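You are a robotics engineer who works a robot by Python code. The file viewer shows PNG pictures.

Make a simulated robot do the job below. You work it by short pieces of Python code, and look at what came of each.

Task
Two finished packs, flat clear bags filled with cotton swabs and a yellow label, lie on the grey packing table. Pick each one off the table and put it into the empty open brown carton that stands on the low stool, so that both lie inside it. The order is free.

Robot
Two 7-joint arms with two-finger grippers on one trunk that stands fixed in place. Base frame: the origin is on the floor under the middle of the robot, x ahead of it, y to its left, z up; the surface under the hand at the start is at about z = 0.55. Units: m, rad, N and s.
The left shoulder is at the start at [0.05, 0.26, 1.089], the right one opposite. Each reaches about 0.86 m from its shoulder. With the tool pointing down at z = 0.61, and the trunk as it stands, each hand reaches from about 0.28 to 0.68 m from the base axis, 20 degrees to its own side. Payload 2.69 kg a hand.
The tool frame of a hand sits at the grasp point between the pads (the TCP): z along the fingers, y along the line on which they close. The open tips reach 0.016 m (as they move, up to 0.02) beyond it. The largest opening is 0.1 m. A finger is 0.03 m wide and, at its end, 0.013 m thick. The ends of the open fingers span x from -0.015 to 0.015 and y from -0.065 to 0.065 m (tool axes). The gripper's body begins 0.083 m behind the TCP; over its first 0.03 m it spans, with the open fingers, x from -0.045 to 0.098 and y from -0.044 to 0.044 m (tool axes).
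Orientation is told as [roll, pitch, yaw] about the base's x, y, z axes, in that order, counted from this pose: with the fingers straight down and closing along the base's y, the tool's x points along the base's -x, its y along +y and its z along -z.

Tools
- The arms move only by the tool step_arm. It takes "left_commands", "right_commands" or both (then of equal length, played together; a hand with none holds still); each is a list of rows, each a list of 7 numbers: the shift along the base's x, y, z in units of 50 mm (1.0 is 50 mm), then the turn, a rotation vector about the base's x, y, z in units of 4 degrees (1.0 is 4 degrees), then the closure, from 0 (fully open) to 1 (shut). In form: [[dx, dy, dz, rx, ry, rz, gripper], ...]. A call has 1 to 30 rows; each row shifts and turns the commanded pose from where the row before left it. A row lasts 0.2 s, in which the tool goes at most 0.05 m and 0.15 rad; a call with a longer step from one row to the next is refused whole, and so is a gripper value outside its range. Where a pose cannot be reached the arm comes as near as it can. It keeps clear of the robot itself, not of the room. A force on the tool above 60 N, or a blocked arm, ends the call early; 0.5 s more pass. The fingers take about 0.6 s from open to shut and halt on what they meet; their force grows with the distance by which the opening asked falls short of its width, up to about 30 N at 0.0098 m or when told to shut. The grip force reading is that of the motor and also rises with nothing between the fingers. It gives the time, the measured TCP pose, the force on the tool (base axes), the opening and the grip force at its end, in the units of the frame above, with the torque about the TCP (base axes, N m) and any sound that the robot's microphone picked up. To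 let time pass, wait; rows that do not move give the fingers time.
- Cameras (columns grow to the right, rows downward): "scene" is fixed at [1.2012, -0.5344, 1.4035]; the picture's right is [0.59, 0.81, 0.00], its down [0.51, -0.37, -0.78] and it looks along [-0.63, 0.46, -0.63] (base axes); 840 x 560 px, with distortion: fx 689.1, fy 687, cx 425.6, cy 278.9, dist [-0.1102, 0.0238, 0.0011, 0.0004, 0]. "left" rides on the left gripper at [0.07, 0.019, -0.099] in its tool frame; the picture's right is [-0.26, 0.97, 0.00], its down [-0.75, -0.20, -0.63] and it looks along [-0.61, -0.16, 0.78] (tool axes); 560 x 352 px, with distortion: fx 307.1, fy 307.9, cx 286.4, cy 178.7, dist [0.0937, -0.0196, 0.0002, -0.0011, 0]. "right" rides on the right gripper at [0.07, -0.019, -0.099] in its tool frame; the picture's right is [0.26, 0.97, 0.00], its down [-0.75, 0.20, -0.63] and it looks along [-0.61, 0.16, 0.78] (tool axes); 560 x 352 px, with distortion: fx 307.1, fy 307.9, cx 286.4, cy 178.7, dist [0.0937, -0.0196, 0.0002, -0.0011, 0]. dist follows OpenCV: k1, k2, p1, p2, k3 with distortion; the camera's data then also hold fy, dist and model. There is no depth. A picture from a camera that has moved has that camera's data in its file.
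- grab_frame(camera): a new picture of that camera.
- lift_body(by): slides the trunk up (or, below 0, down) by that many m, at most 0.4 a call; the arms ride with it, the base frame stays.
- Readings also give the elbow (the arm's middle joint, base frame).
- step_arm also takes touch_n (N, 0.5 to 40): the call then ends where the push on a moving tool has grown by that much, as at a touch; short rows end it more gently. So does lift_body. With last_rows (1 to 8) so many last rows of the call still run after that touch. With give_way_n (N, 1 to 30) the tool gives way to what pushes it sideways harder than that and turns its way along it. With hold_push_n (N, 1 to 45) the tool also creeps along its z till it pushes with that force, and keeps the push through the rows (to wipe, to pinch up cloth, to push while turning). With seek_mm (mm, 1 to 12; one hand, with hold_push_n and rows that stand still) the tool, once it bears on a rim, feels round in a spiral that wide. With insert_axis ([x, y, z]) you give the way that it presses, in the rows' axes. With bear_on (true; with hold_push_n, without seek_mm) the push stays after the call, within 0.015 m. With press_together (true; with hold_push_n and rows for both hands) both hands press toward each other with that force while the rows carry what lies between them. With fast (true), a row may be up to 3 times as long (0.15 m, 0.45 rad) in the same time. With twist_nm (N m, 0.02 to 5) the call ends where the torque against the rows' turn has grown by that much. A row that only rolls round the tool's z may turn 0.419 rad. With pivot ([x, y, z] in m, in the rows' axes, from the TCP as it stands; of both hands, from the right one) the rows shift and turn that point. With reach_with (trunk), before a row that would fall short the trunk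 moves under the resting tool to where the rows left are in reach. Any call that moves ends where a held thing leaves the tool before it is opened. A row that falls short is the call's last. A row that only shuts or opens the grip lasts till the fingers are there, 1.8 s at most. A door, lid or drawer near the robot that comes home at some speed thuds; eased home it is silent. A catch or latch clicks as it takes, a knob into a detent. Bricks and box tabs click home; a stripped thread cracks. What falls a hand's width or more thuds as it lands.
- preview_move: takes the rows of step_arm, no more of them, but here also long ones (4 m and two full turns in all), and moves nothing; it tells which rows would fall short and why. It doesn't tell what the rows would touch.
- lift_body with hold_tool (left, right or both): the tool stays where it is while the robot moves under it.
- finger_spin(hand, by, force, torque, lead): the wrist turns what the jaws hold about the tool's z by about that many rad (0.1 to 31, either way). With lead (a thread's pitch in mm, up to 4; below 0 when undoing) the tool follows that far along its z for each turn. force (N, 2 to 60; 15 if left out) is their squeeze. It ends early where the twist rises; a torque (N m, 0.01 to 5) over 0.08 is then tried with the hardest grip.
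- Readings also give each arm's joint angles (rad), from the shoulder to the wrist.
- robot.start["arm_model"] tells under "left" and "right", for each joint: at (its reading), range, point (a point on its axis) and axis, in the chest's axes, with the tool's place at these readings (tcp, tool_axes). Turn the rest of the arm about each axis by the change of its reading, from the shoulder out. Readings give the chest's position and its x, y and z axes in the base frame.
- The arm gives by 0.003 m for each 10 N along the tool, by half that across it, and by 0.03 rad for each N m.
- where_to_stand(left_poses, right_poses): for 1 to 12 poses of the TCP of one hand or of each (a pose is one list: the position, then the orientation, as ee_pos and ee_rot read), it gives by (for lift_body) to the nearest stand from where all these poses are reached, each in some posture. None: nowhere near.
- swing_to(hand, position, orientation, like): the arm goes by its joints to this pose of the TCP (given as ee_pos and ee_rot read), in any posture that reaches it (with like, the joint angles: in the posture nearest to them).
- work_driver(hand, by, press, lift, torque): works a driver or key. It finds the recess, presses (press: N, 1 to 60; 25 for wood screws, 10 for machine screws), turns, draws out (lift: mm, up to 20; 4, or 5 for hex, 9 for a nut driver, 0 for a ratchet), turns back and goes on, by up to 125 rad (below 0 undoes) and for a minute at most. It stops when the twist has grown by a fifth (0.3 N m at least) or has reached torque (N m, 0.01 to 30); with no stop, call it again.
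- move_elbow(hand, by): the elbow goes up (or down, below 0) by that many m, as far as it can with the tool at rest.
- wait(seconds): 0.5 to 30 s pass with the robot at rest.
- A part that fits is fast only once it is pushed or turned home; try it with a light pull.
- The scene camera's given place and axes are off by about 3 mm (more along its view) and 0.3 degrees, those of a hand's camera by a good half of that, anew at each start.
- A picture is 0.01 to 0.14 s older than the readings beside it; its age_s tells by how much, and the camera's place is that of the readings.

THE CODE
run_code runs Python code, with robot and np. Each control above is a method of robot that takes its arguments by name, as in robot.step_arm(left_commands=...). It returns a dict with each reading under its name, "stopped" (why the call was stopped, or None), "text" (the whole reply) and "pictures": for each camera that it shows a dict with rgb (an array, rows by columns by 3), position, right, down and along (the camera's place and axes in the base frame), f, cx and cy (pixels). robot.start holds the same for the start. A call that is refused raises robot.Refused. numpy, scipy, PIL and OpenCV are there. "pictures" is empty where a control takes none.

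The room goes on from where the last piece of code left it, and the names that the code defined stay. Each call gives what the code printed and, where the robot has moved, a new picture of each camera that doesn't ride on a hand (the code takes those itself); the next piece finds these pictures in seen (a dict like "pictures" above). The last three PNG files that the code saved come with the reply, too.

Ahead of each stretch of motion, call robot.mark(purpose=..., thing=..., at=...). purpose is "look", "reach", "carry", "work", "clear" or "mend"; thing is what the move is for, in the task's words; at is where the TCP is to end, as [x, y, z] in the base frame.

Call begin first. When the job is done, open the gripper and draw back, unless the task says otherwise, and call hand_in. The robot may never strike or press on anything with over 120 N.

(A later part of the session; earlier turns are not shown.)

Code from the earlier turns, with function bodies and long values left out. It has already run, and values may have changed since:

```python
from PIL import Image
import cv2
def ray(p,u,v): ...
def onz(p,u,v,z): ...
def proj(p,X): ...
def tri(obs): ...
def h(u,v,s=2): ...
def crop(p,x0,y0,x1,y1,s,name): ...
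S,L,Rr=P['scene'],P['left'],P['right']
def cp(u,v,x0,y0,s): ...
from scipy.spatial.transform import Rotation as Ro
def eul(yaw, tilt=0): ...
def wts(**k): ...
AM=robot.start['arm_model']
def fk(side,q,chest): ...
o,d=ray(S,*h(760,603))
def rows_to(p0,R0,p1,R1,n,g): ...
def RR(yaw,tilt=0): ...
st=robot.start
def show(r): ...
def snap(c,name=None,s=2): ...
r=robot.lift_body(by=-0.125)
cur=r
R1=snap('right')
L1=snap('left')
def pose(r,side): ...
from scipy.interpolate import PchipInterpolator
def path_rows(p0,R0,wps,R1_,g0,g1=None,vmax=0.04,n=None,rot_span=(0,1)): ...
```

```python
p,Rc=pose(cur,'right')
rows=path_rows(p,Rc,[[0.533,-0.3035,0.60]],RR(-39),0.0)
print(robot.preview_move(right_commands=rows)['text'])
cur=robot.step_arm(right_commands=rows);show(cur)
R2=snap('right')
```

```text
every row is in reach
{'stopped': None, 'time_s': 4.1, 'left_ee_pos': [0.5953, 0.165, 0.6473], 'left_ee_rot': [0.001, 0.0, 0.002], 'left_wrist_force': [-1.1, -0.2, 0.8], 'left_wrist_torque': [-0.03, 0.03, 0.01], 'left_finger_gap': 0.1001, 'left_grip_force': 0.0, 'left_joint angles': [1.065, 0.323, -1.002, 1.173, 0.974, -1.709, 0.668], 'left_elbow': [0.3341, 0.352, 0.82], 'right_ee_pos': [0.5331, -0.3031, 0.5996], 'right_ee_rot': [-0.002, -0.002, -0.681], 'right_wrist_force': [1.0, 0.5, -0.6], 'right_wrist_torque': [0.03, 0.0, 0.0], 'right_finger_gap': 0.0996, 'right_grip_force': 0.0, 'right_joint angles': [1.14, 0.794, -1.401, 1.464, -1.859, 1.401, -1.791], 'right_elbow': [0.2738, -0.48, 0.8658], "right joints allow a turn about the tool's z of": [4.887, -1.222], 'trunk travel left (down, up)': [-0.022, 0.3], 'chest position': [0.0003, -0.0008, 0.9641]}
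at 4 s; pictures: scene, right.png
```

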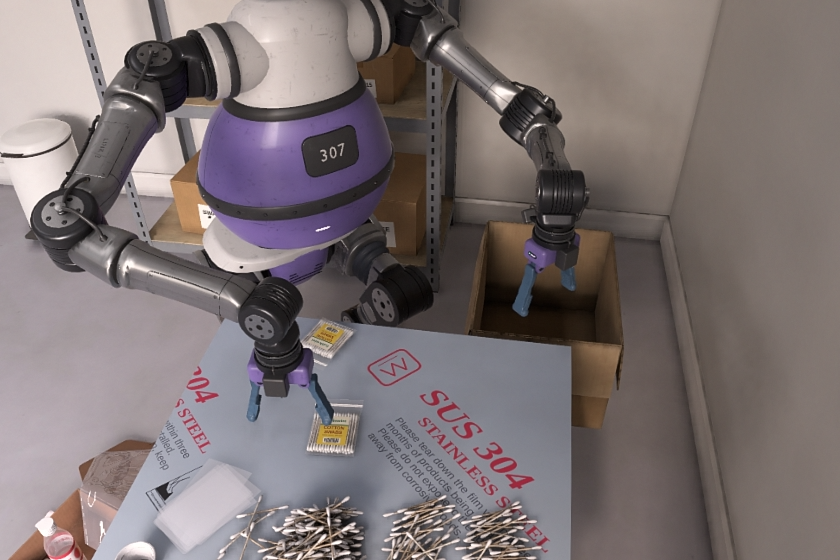

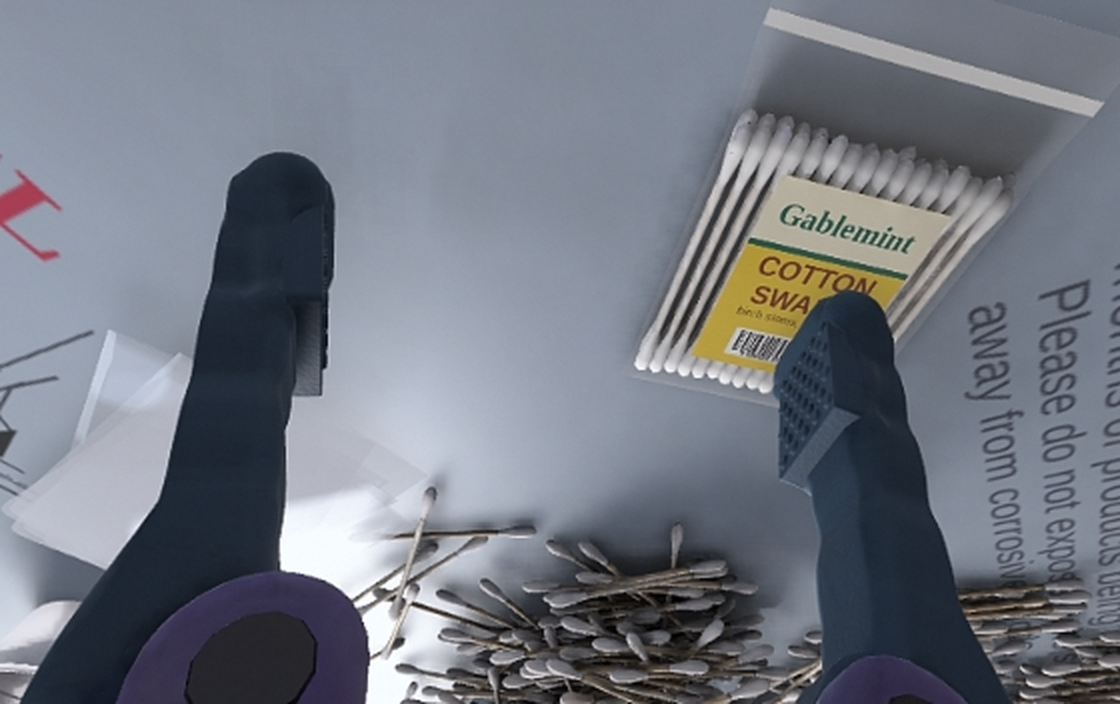

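```python
S2=robot.grab_frame(camera='scene')['pictures']['scene']
R2b=snap('right')
crop(S2,285,385,385,465,10,'b.png');crop(S2,270,300,370,380,10,'a.png')
lab=[onz(R2,*h(u,v),0.5588) for u,v in [(786,175),(951,216),(692,354)]]
print('label',lab, np.degrees(np.arctan2(*(lab[1]-lab[0])[[1,0]])),np.degrees(np.arctan2(*(lab[2]-lab[0])[[1,0]])),(lab[1]+lab[2])/2)
sw=[onz(R2,*h(u,v),0.554) for u,v in [(742,108),(1018,182),(635,370)]]
print('swabs',sw,(sw[1]+sw[2])/2)
z=[onz(R2,*h(u,v),0.554) for u,v in [(767,16),(1099,109)]];print(z,np.linalg.norm(z[1]-z[0]),np.degrees(np.arctan2(*(z[1]-z[0])[[1,0]])))
```

```text
label [array([ 0.5385, -0.2533,  0.5588]), array([ 0.565 , -0.2202,  0.5588]), array([ 0.5811, -0.2885,  0.5588])] 51.319558789820036 -39.60445836356096 [ 0.573  -0.2543  0.5588]
swabs [array([ 0.5215, -0.2584,  0.554 ]), array([ 0.5655, -0.2042,  0.554 ]), array([ 0.5842, -0.3069,  0.554 ])] [ 0.5748 -0.2555  0.554 ]
[array([ 0.506 , -0.2497,  0.554 ]), array([ 0.5544, -0.1894,  0.554 ])] 0.07736455250394698 51.27195068652217
at 4 s; pictures: right.png, b.png, a.png
```

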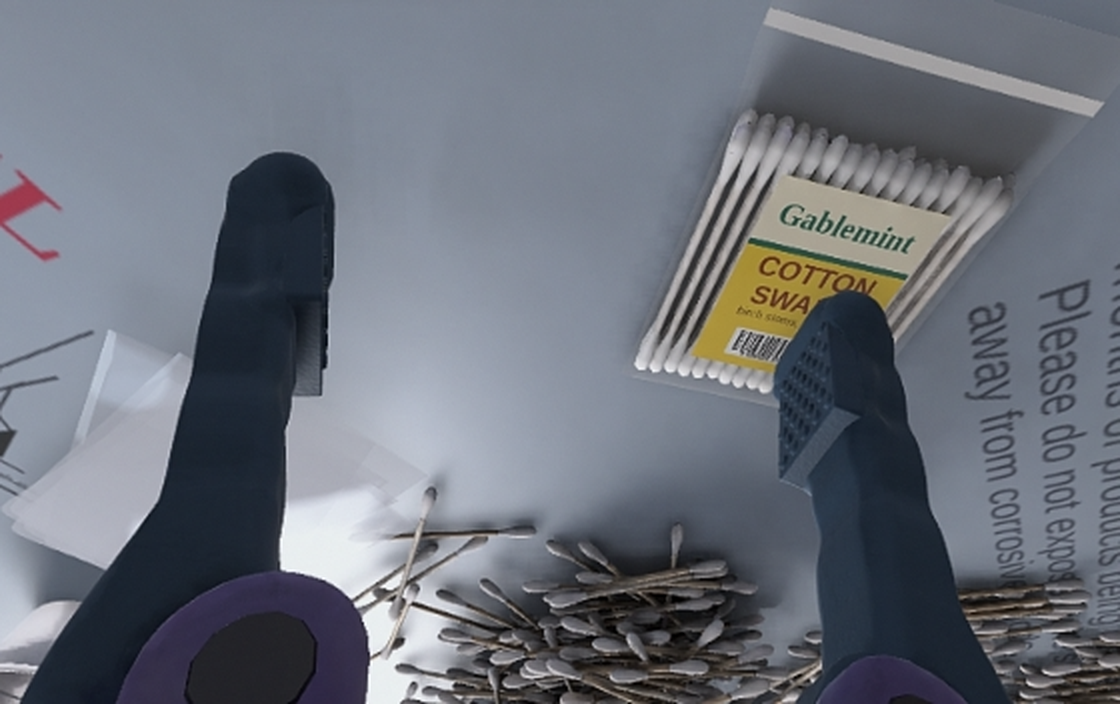

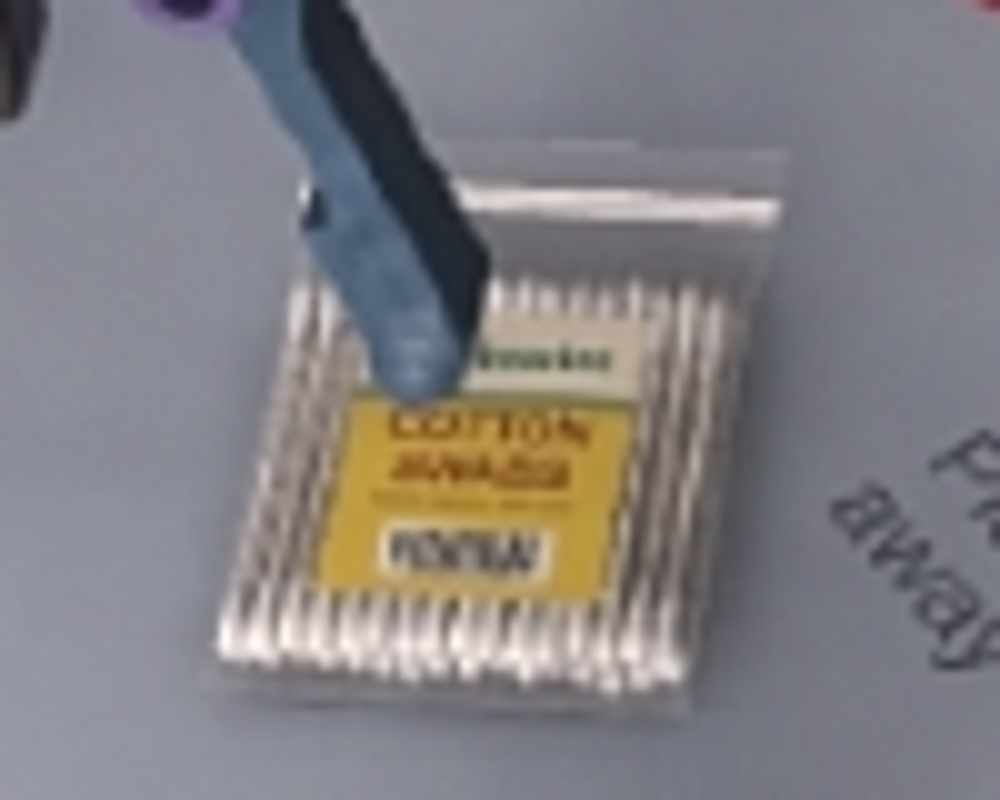

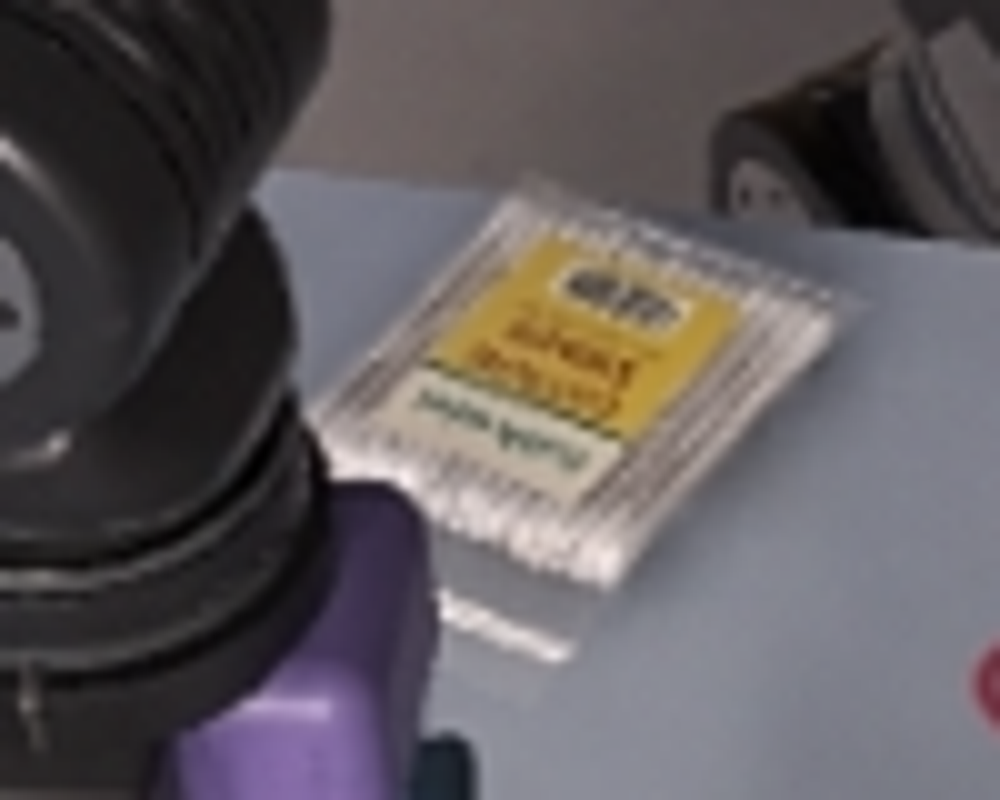

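```python
def yellow(p,z,near,rad=0.07):
    hsv=cv2.cvtColor(p['rgb'].astype('uint8'),cv2.COLOR_RGB2HSV)
    m=((hsv[...,0]>17)&(hsv[...,0]<33)&(hsv[...,1]>130)&(hsv[...,2]>70)).astype('uint8')
    m=cv2.morphologyEx(m,cv2.MORPH_CLOSE,np.ones((3,3),'uint8'))
    cs,_=cv2.findContours(m,cv2.RETR_EXTERNAL,cv2.CHAIN_APPROX_NONE)
    out=[]
    for c in cs:
        if cv2.contourArea(c)<60: continue
        X=np.array([onz(p,u,v,z)[:2] for u,v in c[:,0]])
        if np.linalg.norm(X.mean(0)-np.array(near[:2]))<rad: out.append(X)
    if not out: return None
    (cx,cy),(w,hh),a=cv2.minAreaRect((np.vstack(out)*1000).astype('float32'))
    return np.array([cx,cy])/1000,round(w,1),round(hh,1),round(a,1)
robot.mark(purpose='reach',thing='far pack of cotton swabs',at=[0.573,-0.2545,0.567])
p,Rc=pose(cur,'right')
rows=path_rows(p,Rc,[[0.556,-0.275,0.597],[0.573,-0.2545,0.583]],RR(-39),0.0,n=4)
cur=robot.step_arm(right_commands=rows);show(cur)
R3=snap('right');print(yellow(R3,0.5588,[0.573,-0.2545]))
```

```text
{'stopped': None, 'time_s': 5.4, 'left_ee_pos': [0.5953, 0.165, 0.6473], 'left_ee_rot': [0.001, 0.0, 0.002], 'left_wrist_force': [0.3, 0.4, -0.7], 'left_wrist_torque': [0.0, -0.03, -0.02], 'left_finger_gap': 0.1001, 'left_grip_force': 0.0, 'left_joint angles': [1.065, 0.323, -1.002, 1.173, 0.974, -1.709, 0.668], 'left_elbow': [0.3341, 0.352, 0.82], 'right_ee_pos': [0.5725, -0.2542, 0.5823], 'right_ee_rot': [0.001, 0.005, -0.678], 'right_wrist_force': [0.2, 0.3, 0.0], 'right_wrist_torque': [0.01, 0.01, 0.02], 'right_finger_gap': 0.0996, 'right_grip_force': 0.0, 'right_joint angles': [1.154, 0.595, -1.41, 1.239, -1.868, 1.389, -1.817], 'right_elbow': [0.3114, -0.4279, 0.8521], "right joints allow a turn about the tool's z of": [5.236, -1.222], 'trunk travel left (down, up)':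 [-0.022, 0.3], 'chest position': [0.0003, -0.0008, 0.9641]}
(array([ 0.5806, -0.2596]), 44.2, 36.8, 50.8)
at 5 s; pictures: scene, right.png
```

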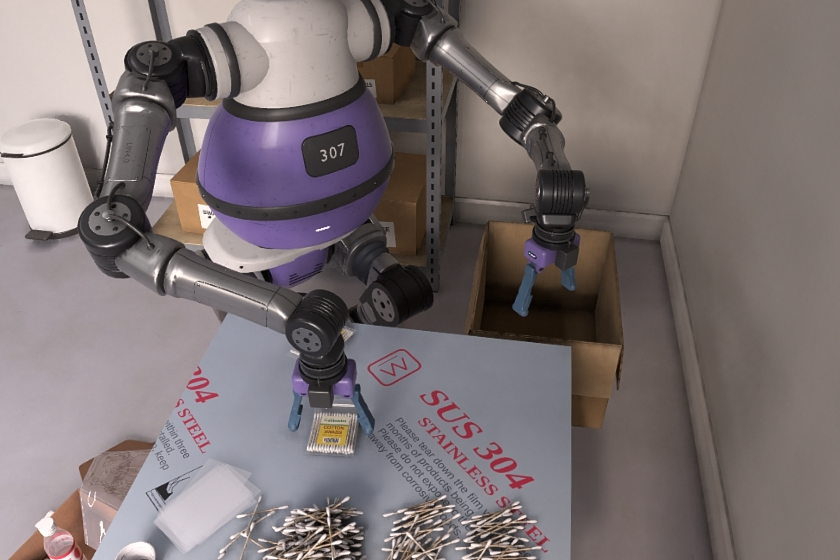

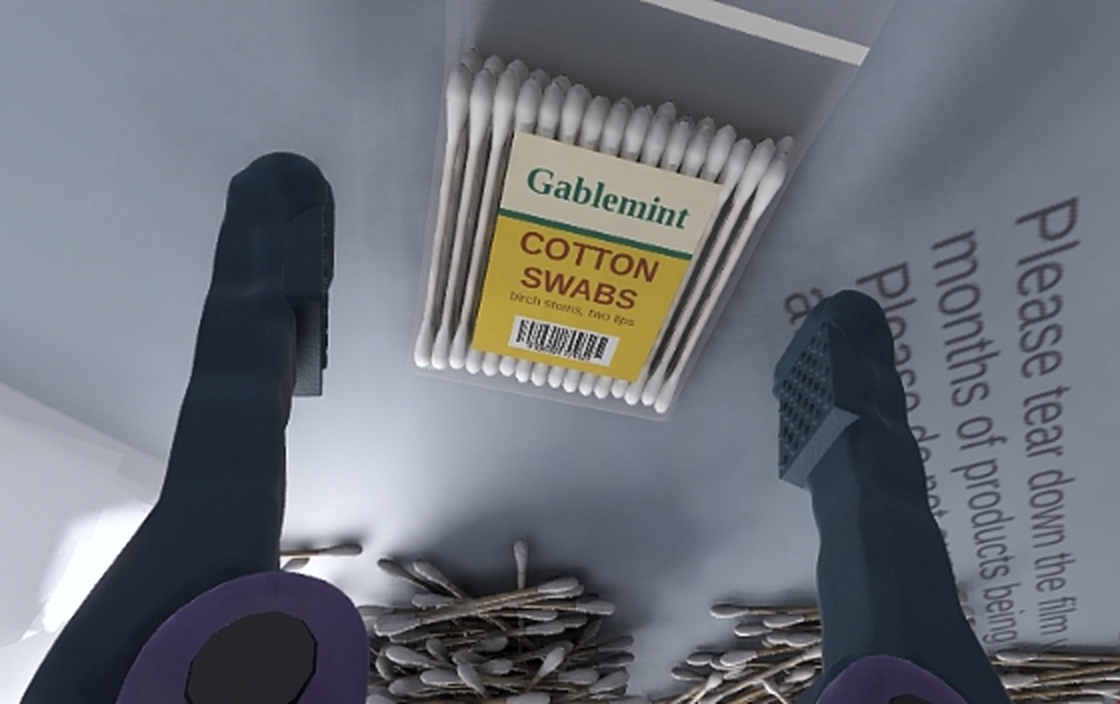

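```python
def brief(r,side):
    print({k:r[k] for k in r if (k.startswith(side) or k in('stopped','time_s','chest position') or 'sound' in k) and 'allow' not in k})
p,Rc=pose(cur,'right')
rows=path_rows(p,Rc,[[0.573,-0.2538,0.5665]],RR(-39),0.0,n=3)
cur=robot.step_arm(right_commands=rows,touch_n=4);brief(cur,'right')
if cur['stopped'] is None:
    cur=robot.step_arm(right_commands=[[0,0,0,0,0,0,0.35]]);print(cur['text'])
R4=snap('right')
```

```text
{'stopped': None, 'time_s': 6.5, 'right_ee_pos': [0.5732, -0.2536, 0.5667], 'right_ee_rot': [0.001, -0.005, -0.678], 'right_wrist_force': [0.2, -0.4, 0.3], 'right_wrist_torque': [-0.04, 0.06, 0.0], 'right_finger_gap': 0.0996, 'right_grip_force': 0.2, 'right_joint angles': [1.133, 0.578, -1.421, 1.213, -1.887, 1.354, -1.822], 'right_elbow': [0.3104, -0.4248, 0.8453], 'chest position': [0.0002, -0.0008, 0.9641]}
time_s: 7.0
left_ee_pos: [0.5951, 0.1651, 0.6475]
left_ee_rot: [0.001, 0.0, 0.002]
left_wrist_force: [0.3, -0.7, 0.2]
left_mean force: [-0.37, 0.14, -0.05]
left_wrist_torque: [0.03, -0.04, -0.01]
left_finger_gap: 0.1001
left_grip_force: 0.0
left_joint angles: [1.065, 0.323, -1.002, 1.173, 0.974, -1.709, 0.668]
left_elbow: [0.3341, 0.352, 0.82]
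right_ee_pos: [0.5735, -0.2534, 0.5699]
right_ee_rot: [0.001, -0.005, -0.678]
right_wrist_force: [0.1, -0.2, 6.0]
right_mean force: [-0.38, -0.25, 3.49]
right_wrist_torque: [0.08, 0.08, 0.01]
right_finger_gap: 0.0661
right_grip_force: 2.6
right_joint angles: [1.138, 0.578, -1.421, 1.215, -1.885, 1.36, -1.82]
right_elbow: [0.3121, -0.4254, 0.8458]
right joints allow a turn about the tool's z of: [5.236, -1.222]
trunk travel left (down, up): [-0.022, 0.3]
chest position: [0.0, -0.0006, 0.9642]
chest axes: [[1.0, 0.0, 0.0005], [0.0, 1.0, -0.0002], [-0.0005, 0.0002, 1.0]]
at 7 s; pictures: scene, right.png
```

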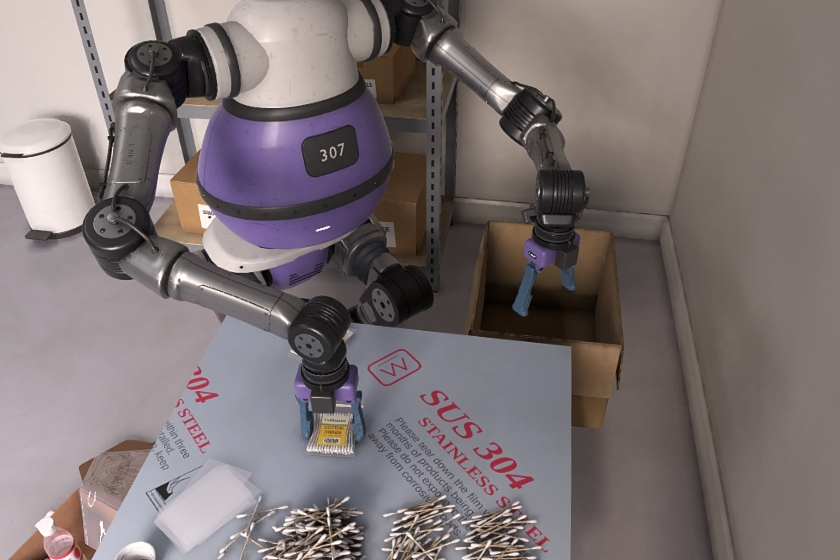

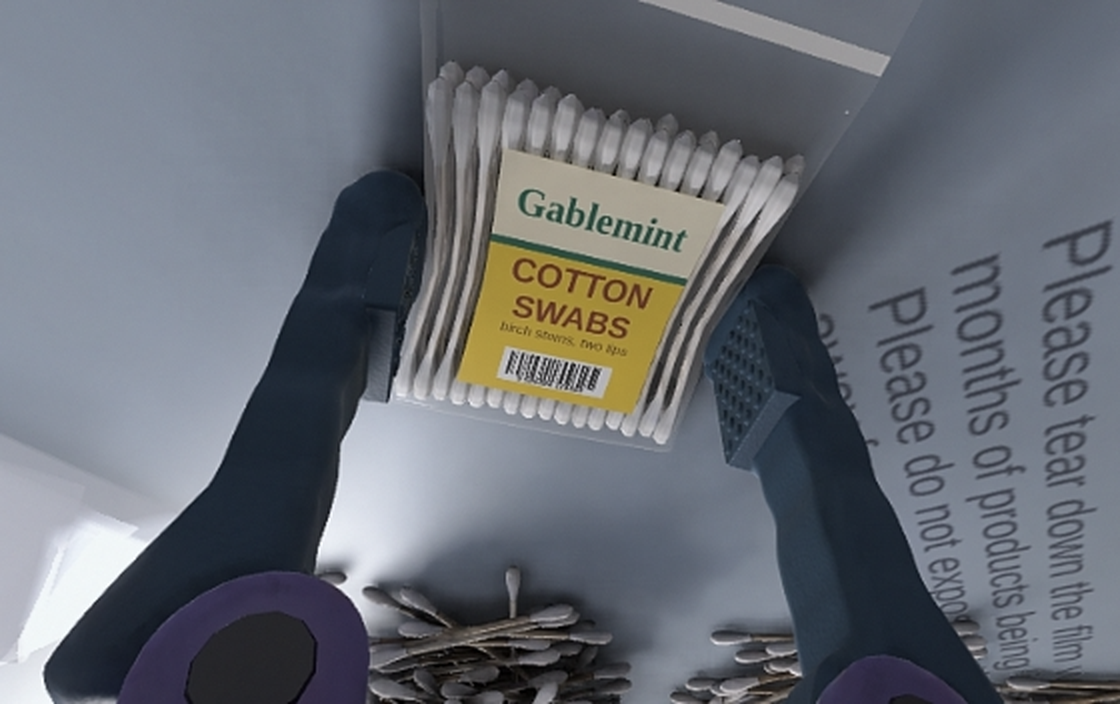

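```python
cur=robot.step_arm(right_commands=[[0,0,0,0,0,0,0.41]]);brief(cur,'right')
snap('right','a.png')
T=np.array([0.515,-0.075])
robot.mark(purpose='carry',thing='far pack of cotton swabs',at=[*T,0.571])
p,Rc=pose(cur,'right')
rows=path_rows(p,Rc,[p+[0,0,0.015],p+[-0.005,0.015,0.04]],RR(-39),0.41,n=4)
cur=robot.step_arm(right_commands=rows);brief(cur,'right')
R5=snap('right')
print(wts(left_poses=[[*T,0.567]+eul(-39)]))
pl,Rl=pose(cur,'left')
print(robot.preview_move(left_commands=path_rows(pl,Rl,[[*T,0.62],[*T,0.567]],RR(-39),0))['text'])
```

```text
{'stopped': None, 'time_s': 8.4, 'right_ee_pos': [0.5732, -0.2539, 0.57], 'right_ee_rot': [0.001, -0.005, -0.678], 'right_wrist_force': [0.9, 0.0, 6.1], 'right_mean force': [-0.25, 0.58, 6.03], 'right_wrist_torque': [0.0, 0.07, 0.03], 'right_finger_gap': 0.0606, 'right_grip_force': 3.4, 'right_joint angles': [1.138, 0.579, -1.419, 1.216, -1.885, 1.361, -1.82], 'right_elbow': [0.3121, -0.4254, 0.8458], 'chest position': [-0.0001, -0.0006, 0.9641]}
{'stopped': None, 'time_s': 9.6, 'right_ee_pos': [0.5682, -0.2392, 0.6072], 'right_ee_rot': [-0.001, 0.001, -0.676], 'right_wrist_force': [-0.5, -0.9, 0.3], 'right_wrist_torque': [-0.03, 0.02, 0.0], 'right_finger_gap': 0.0588, 'right_grip_force': 0.4, 'right_joint angles': [1.185, 0.597, -1.405, 1.306, -1.861, 1.436, -1.761], 'right_elbow': [0.3139, -0.4275, 0.8609], 'chest position': [0.0002, -0.0008, 0.9641]}
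by: 0.0
every row is in reach
at 10 s; pictures: scene, a.png, right.png
```

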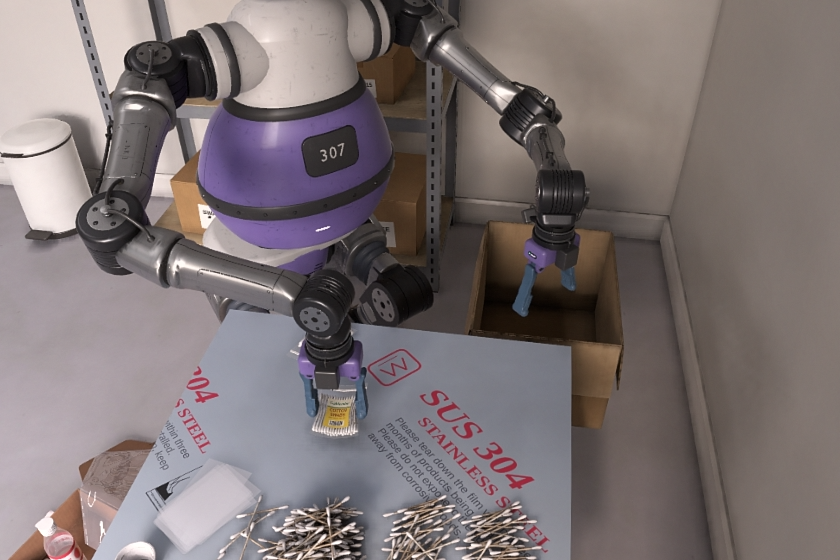

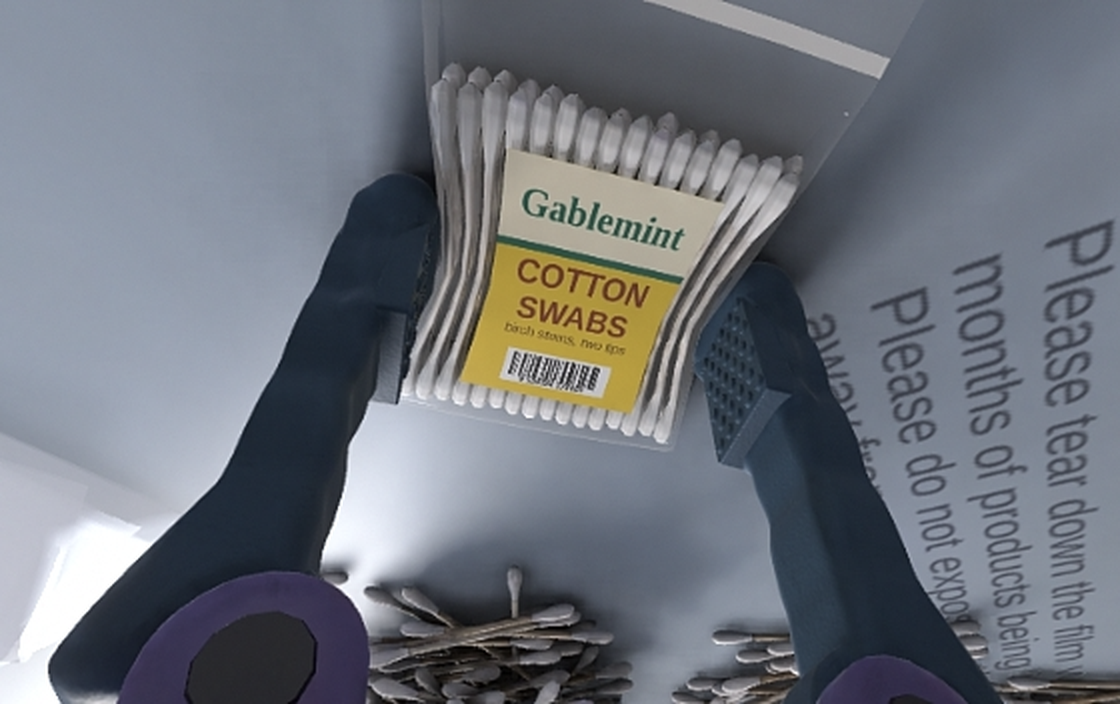

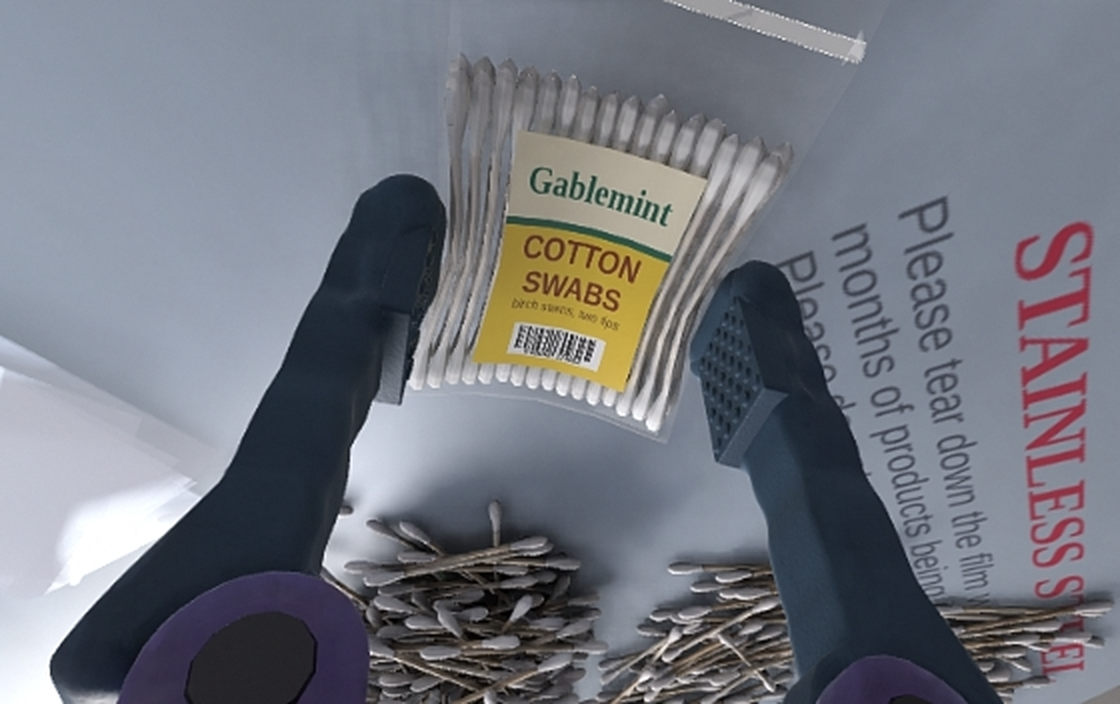

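```python
p,Rc=pose(cur,'right')
rows=path_rows(p,Rc,[[0.545,-0.165,0.608],[T[0]+0.004,T[1]-0.014,0.60],[*T,0.572]],RR(-39),0.41,vmax=0.028)
print(len(rows),robot.preview_move(right_commands=rows)['text'])
cur=robot.step_arm(right_commands=rows);brief(cur,'right')
R6=snap('right')
```

```text
9 every row is in reach
{'stopped': None, 'time_s': 11.9, 'right_ee_pos': [0.5166, -0.0729, 0.5715], 'right_ee_rot': [-0.004, 0.004, -0.687], 'right_wrist_force': [-1.2, 0.2, 0.8], 'right_wrist_torque': [0.01, 0.01, -0.02], 'right_finger_gap': 0.0588, 'right_grip_force': 1.5, 'right_joint angles': [1.133, 0.297, -1.484, 1.33, -1.963, 1.431, -1.412], 'right_elbow': [0.3402, -0.3352, 0.8308], 'chest position': [0.0003, -0.0008, 0.9641]}
at 12 s; pictures: scene, right.png
```

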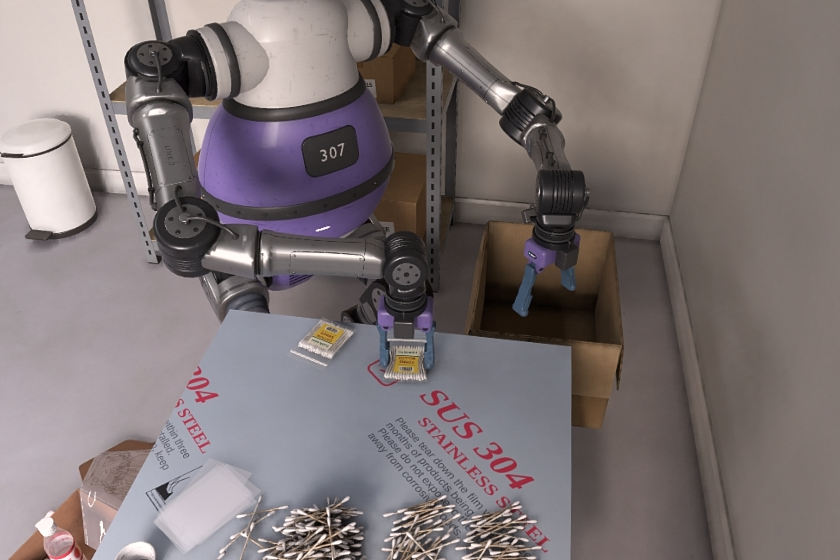

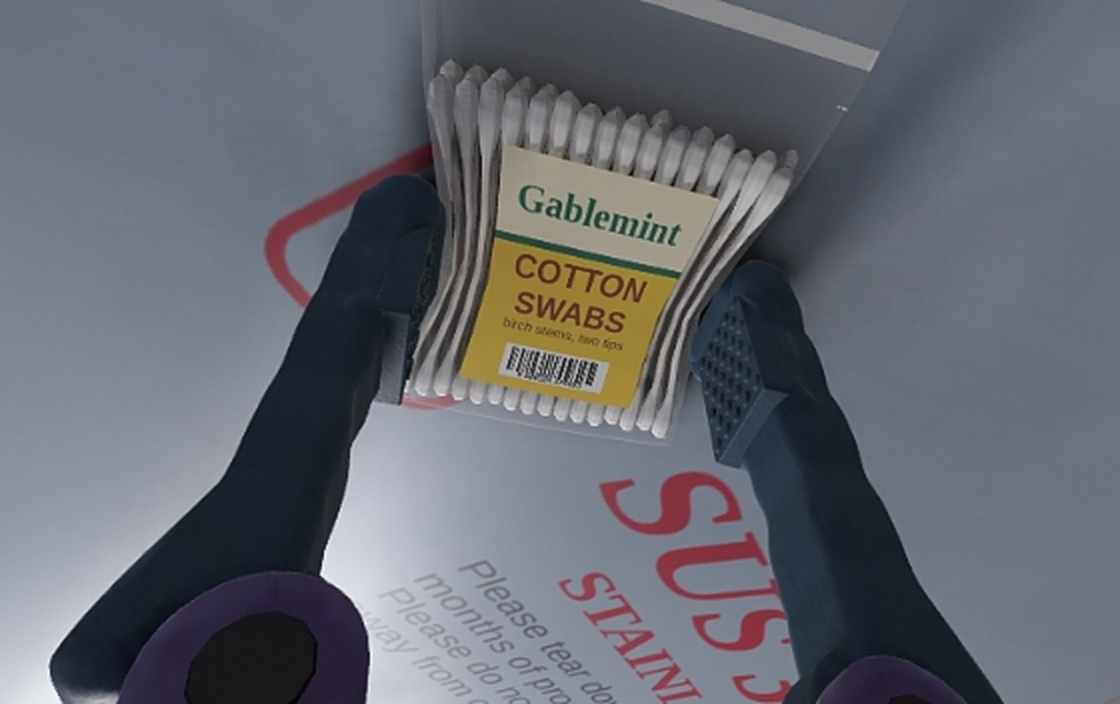

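```python
robot.mark(purpose='clear',thing='far pack of cotton swabs',at=[0.51,-0.39,0.71])
p,Rc=pose(cur,'right')
rows=[[0,0,0,0,0,0,0.08]]+path_rows(p,Rc,[p+[0,-0.002,0.035],[0.52,-0.16,0.665],[0.51,-0.39,0.71]],RR(-25),0.08,0.0,vmax=0.04)
print(robot.preview_move(right_commands=rows)['text'])
cur=robot.step_arm(right_commands=rows);brief(cur,'right')
S3=robot.grab_frame(camera='scene')['pictures']['scene']
print(yellow(S3,0.5595,T), yellow(S2,0.5595,[0.573,-0.2545]), yellow(S3,0.5595,[0.382,-0.158]))
crop(S3,280,300,460,400,6,'a.png')
```

```text
every row is in reach
{'stopped': None, 'time_s': 15.8, 'right_ee_pos': [0.51, -0.3928, 0.7107], 'right_ee_rot': [0.004, 0.002, -0.439], 'right_wrist_force': [0.4, 0.7, 0.4], 'right_wrist_torque': [-0.02, -0.03, 0.03], 'right_finger_gap': 0.0981, 'right_grip_force': 0.2, 'right_joint angles': [1.283, 1.058, -1.321, 1.6, -1.705, 1.567, -2.176], 'right_elbow': [0.2223, -0.5378, 0.9207], 'chest position': [0.0004, -0.0008, 0.9641]}
(array([ 0.5208, -0.0803]), 44.6, 36.5, 50.1) (array([ 0.5805, -0.2597]), 43.4, 34.6, 54.1) (array([ 0.3799, -0.1509]), 41.7, 36.7, 24.4)
at 16 s; pictures: scene, a.png
```

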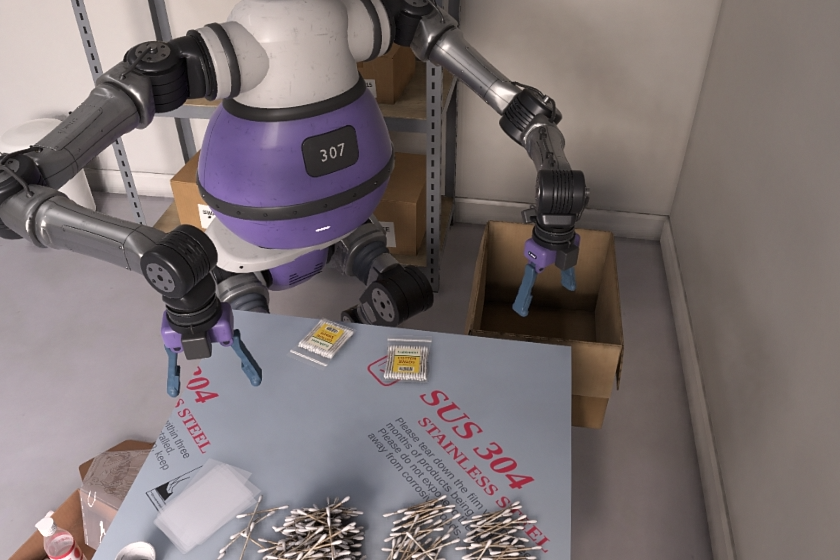

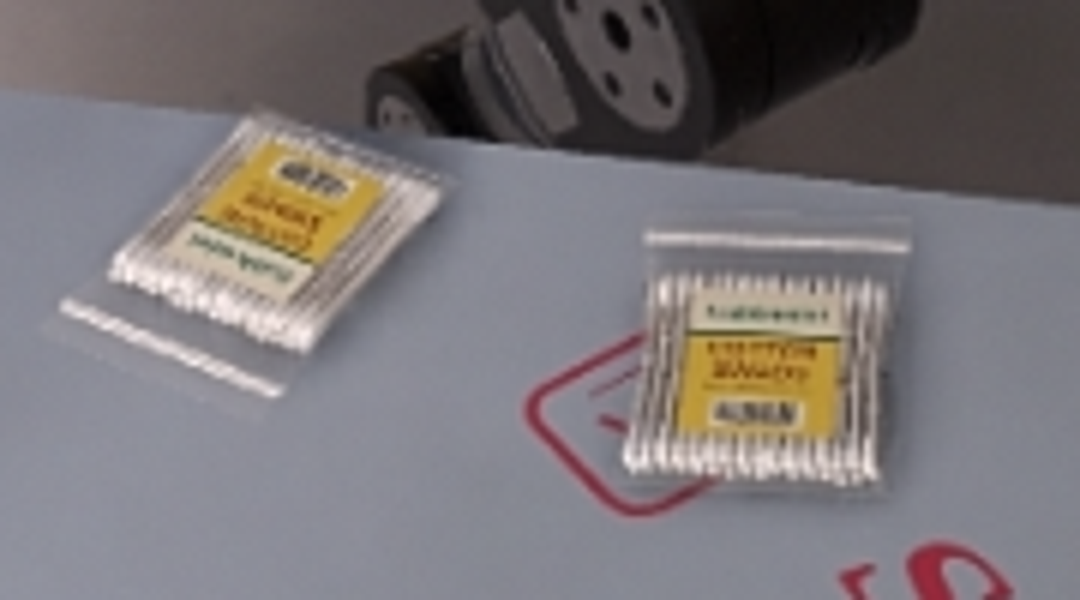

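```python
G=np.array([0.5134,-0.0743])
robot.mark(purpose='reach',thing='first pack of cotton swabs',at=[*G,0.57])
p,Rc=pose(cur,'left')
rows=path_rows(p,Rc,[[0.525,-0.04,0.625],[*G,0.587]],RR(-39),0.0)
print(robot.preview_move(left_commands=rows)['text'])
cur=robot.step_arm(left_commands=rows);brief(cur,'left')
L2=snap('left');print(yellow(L2,0.5595,G))
```

```text
every row is in reach
{'stopped': None, 'time_s': 18.0, 'left_ee_pos': [0.51, -0.0758, 0.5869], 'left_ee_rot': [0.001, -0.001, -0.681], 'left_wrist_force': [0.1, -0.7, -0.5], 'left_wrist_torque': [-0.03, 0.01, 0.0], 'left_finger_gap': 0.1001, 'left_grip_force': 0.1, 'left_joint angles': [1.033, -0.157, -1.246, 0.96, 0.906, -1.567, 0.347], 'left_elbow': [0.3307, 0.1889, 0.8055], 'chest position': [0.0003, -0.0008, 0.9646]}
(array([ 0.5214, -0.0787]), 45.1, 37.3, 50.6)
at 18 s; pictures: scene, left.png
```

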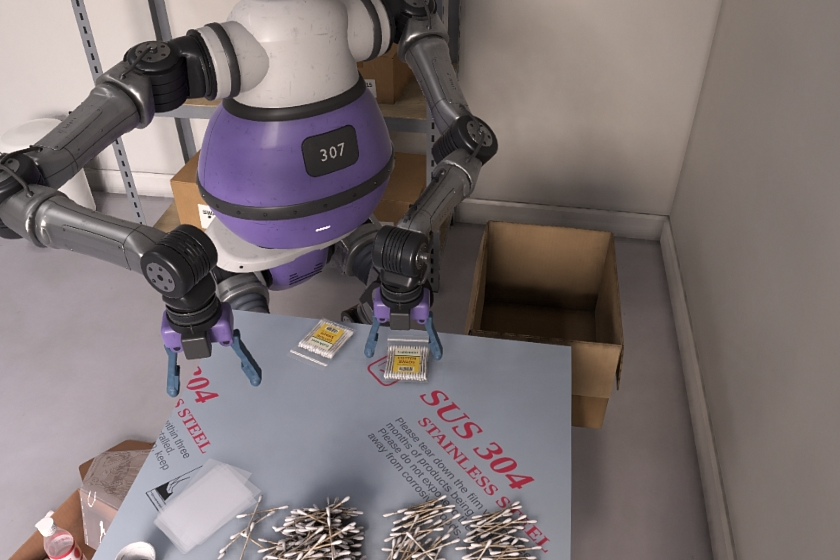

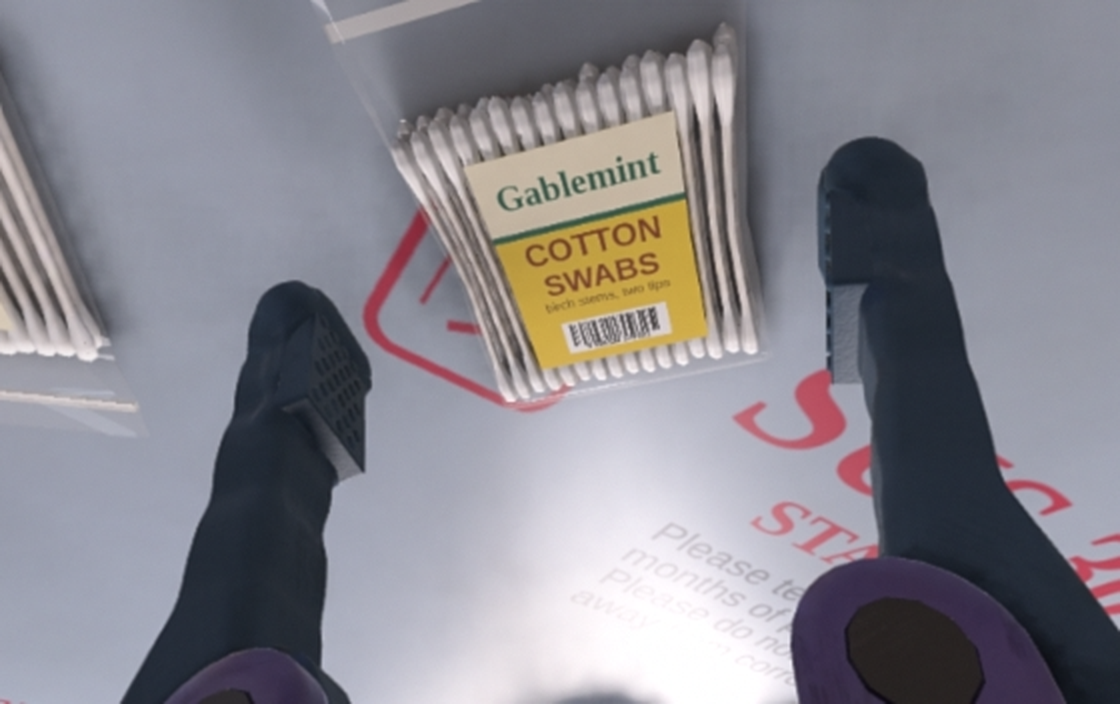

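```python
p,Rc=pose(cur,'left')
rows=path_rows(p,Rc,[[0.5135,-0.073,0.569]],RR(-39.3),0.0,0.05,n=3)
cur=robot.step_arm(left_commands=rows,touch_n=4);brief(cur,'left')
g=0.45
cur=robot.step_arm(left_commands=[[0,0,0,0,0,0,g]]);brief(cur,'left')
snap('left','a.png')
D1=np.array([0.487,0.262])
robot.mark(purpose='carry',thing='first pack of cotton swabs',at=[*D1,0.32])
p,Rc=pose(cur,'left')
rows=path_rows(p,Rc,[p+[0,0,0.015],p+[0,0.012,0.05]],RR(-39.3),g,n=4)
cur=robot.step_arm(left_commands=rows);brief(cur,'left')
L3=snap('left')
```

```text
{'stopped': None, 'time_s': 19.1, 'left_ee_pos': [0.5133, -0.0733, 0.5682], 'left_ee_rot': [0.001, -0.001, -0.688], 'left_wrist_force': [-0.1, 0.5, -0.2], 'left_wrist_torque': [-0.03, 0.0, 0.01], 'left_finger_gap': 0.0945, 'left_grip_force': 0.1, 'left_joint angles': [1.016, -0.162, -1.251, 0.911, 0.897, -1.525, 0.309], 'left_elbow': [0.3271, 0.1864, 0.8007], 'chest position': [0.0003, -0.0008, 0.9646]}
{'stopped': None, 'time_s': 20.4, 'left_ee_pos': [0.5141, -0.0716, 0.5699], 'left_ee_rot': [0.001, -0.001, -0.688], 'left_wrist_force': [1.4, 1.1, 2.8], 'left_mean force': [0.38, 0.54, 1.17], 'left_wrist_torque': [-0.01, 0.02, 0.0], 'left_finger_gap': 0.0552, 'left_grip_force': 1.2, 'left_joint angles': [1.018, -0.162, -1.251, 0.911, 0.897, -1.527, 0.309], 'left_elbow': [0.3291, 0.1876, 0.8024], 'chest position': [0.0002, -0.0008, 0.9646]}
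{'stopped': None, 'time_s': 21.7, 'left_ee_pos': [0.5157, -0.0593, 0.6192], 'left_ee_rot': [0.0, 0.002, -0.681], 'left_wrist_force': [0.1, 0.6, -0.1], 'left_wrist_torque': [-0.02, 0.04, 0.01], 'left_finger_gap': 0.0552, 'left_grip_force': 0.1, 'left_joint angles': [1.063, -0.106, -1.203, 1.045, 0.927, -1.646, 0.351], 'left_elbow': [0.3396, 0.2048, 0.8132], 'chest position': [0.0003, -0.0009, 0.9646]}
at 22 s; pictures: scene, a.png, left.png
```

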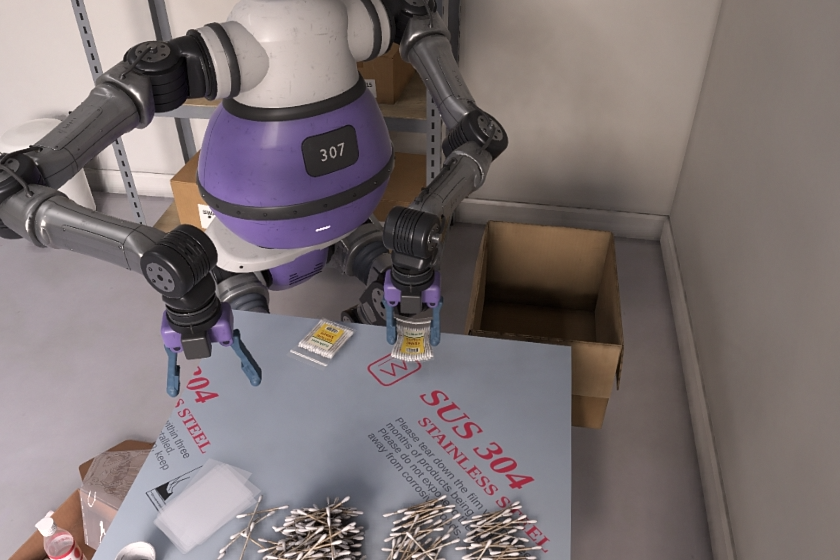

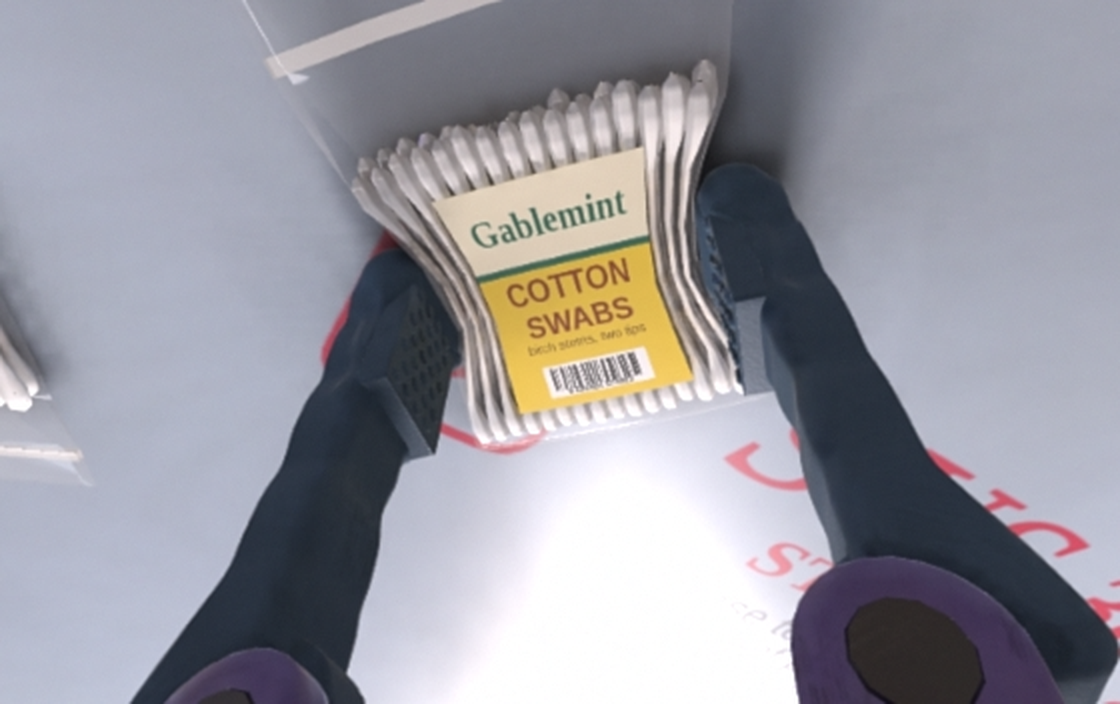

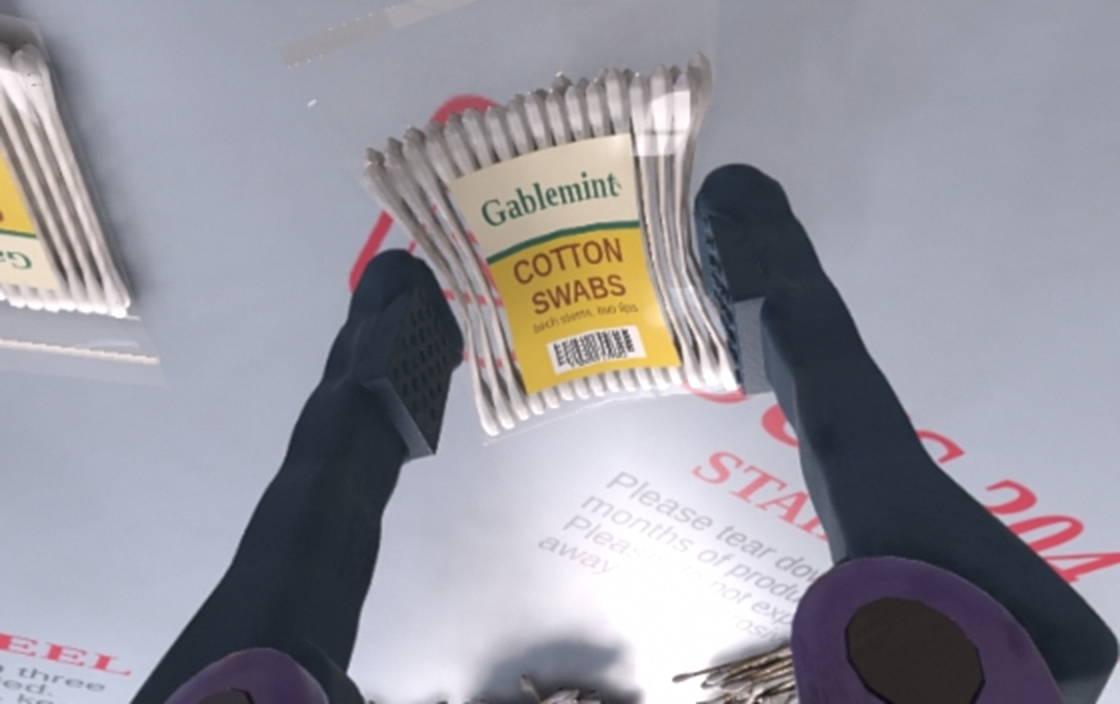

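```python
p,Rc=pose(cur,'left')
rows=path_rows(p,Rc,[[0.542,0.06,0.628],[0.53,0.17,0.62],[0.497,0.25,0.595],[*D1,0.55]],RR(-45),g,vmax=0.028)
print(len(rows),robot.preview_move(left_commands=rows)['text'])
cur=robot.step_arm(left_commands=rows);brief(cur,'left')
L4=snap('left')
p,Rc=pose(cur,'left')
print(robot.preview_move(left_commands=path_rows(p,Rc,[[*D1,0.32]],RR(-45),g,vmax=0.028))['text'])
```

```text
16 every row is in reach
{'stopped': None, 'time_s': 25.3, 'left_ee_pos': [0.4874, 0.2589, 0.5485], 'left_ee_rot': [-0.005, 0.001, -0.788], 'left_wrist_force': [0.6, -0.6, 0.5], 'left_wrist_torque': [0.0, 0.02, 0.01], 'left_finger_gap': 0.0552, 'left_grip_force': 0.2, 'left_joint angles': [0.813, 0.724, -1.117, 1.58, 1.031, -1.485, -0.038], 'left_elbow': [0.242, 0.4678, 0.7919], 'chest position': [0.0003, -0.0008, 0.9637]}
every row is in reach
at 25 s; pictures: scene, left.png
```

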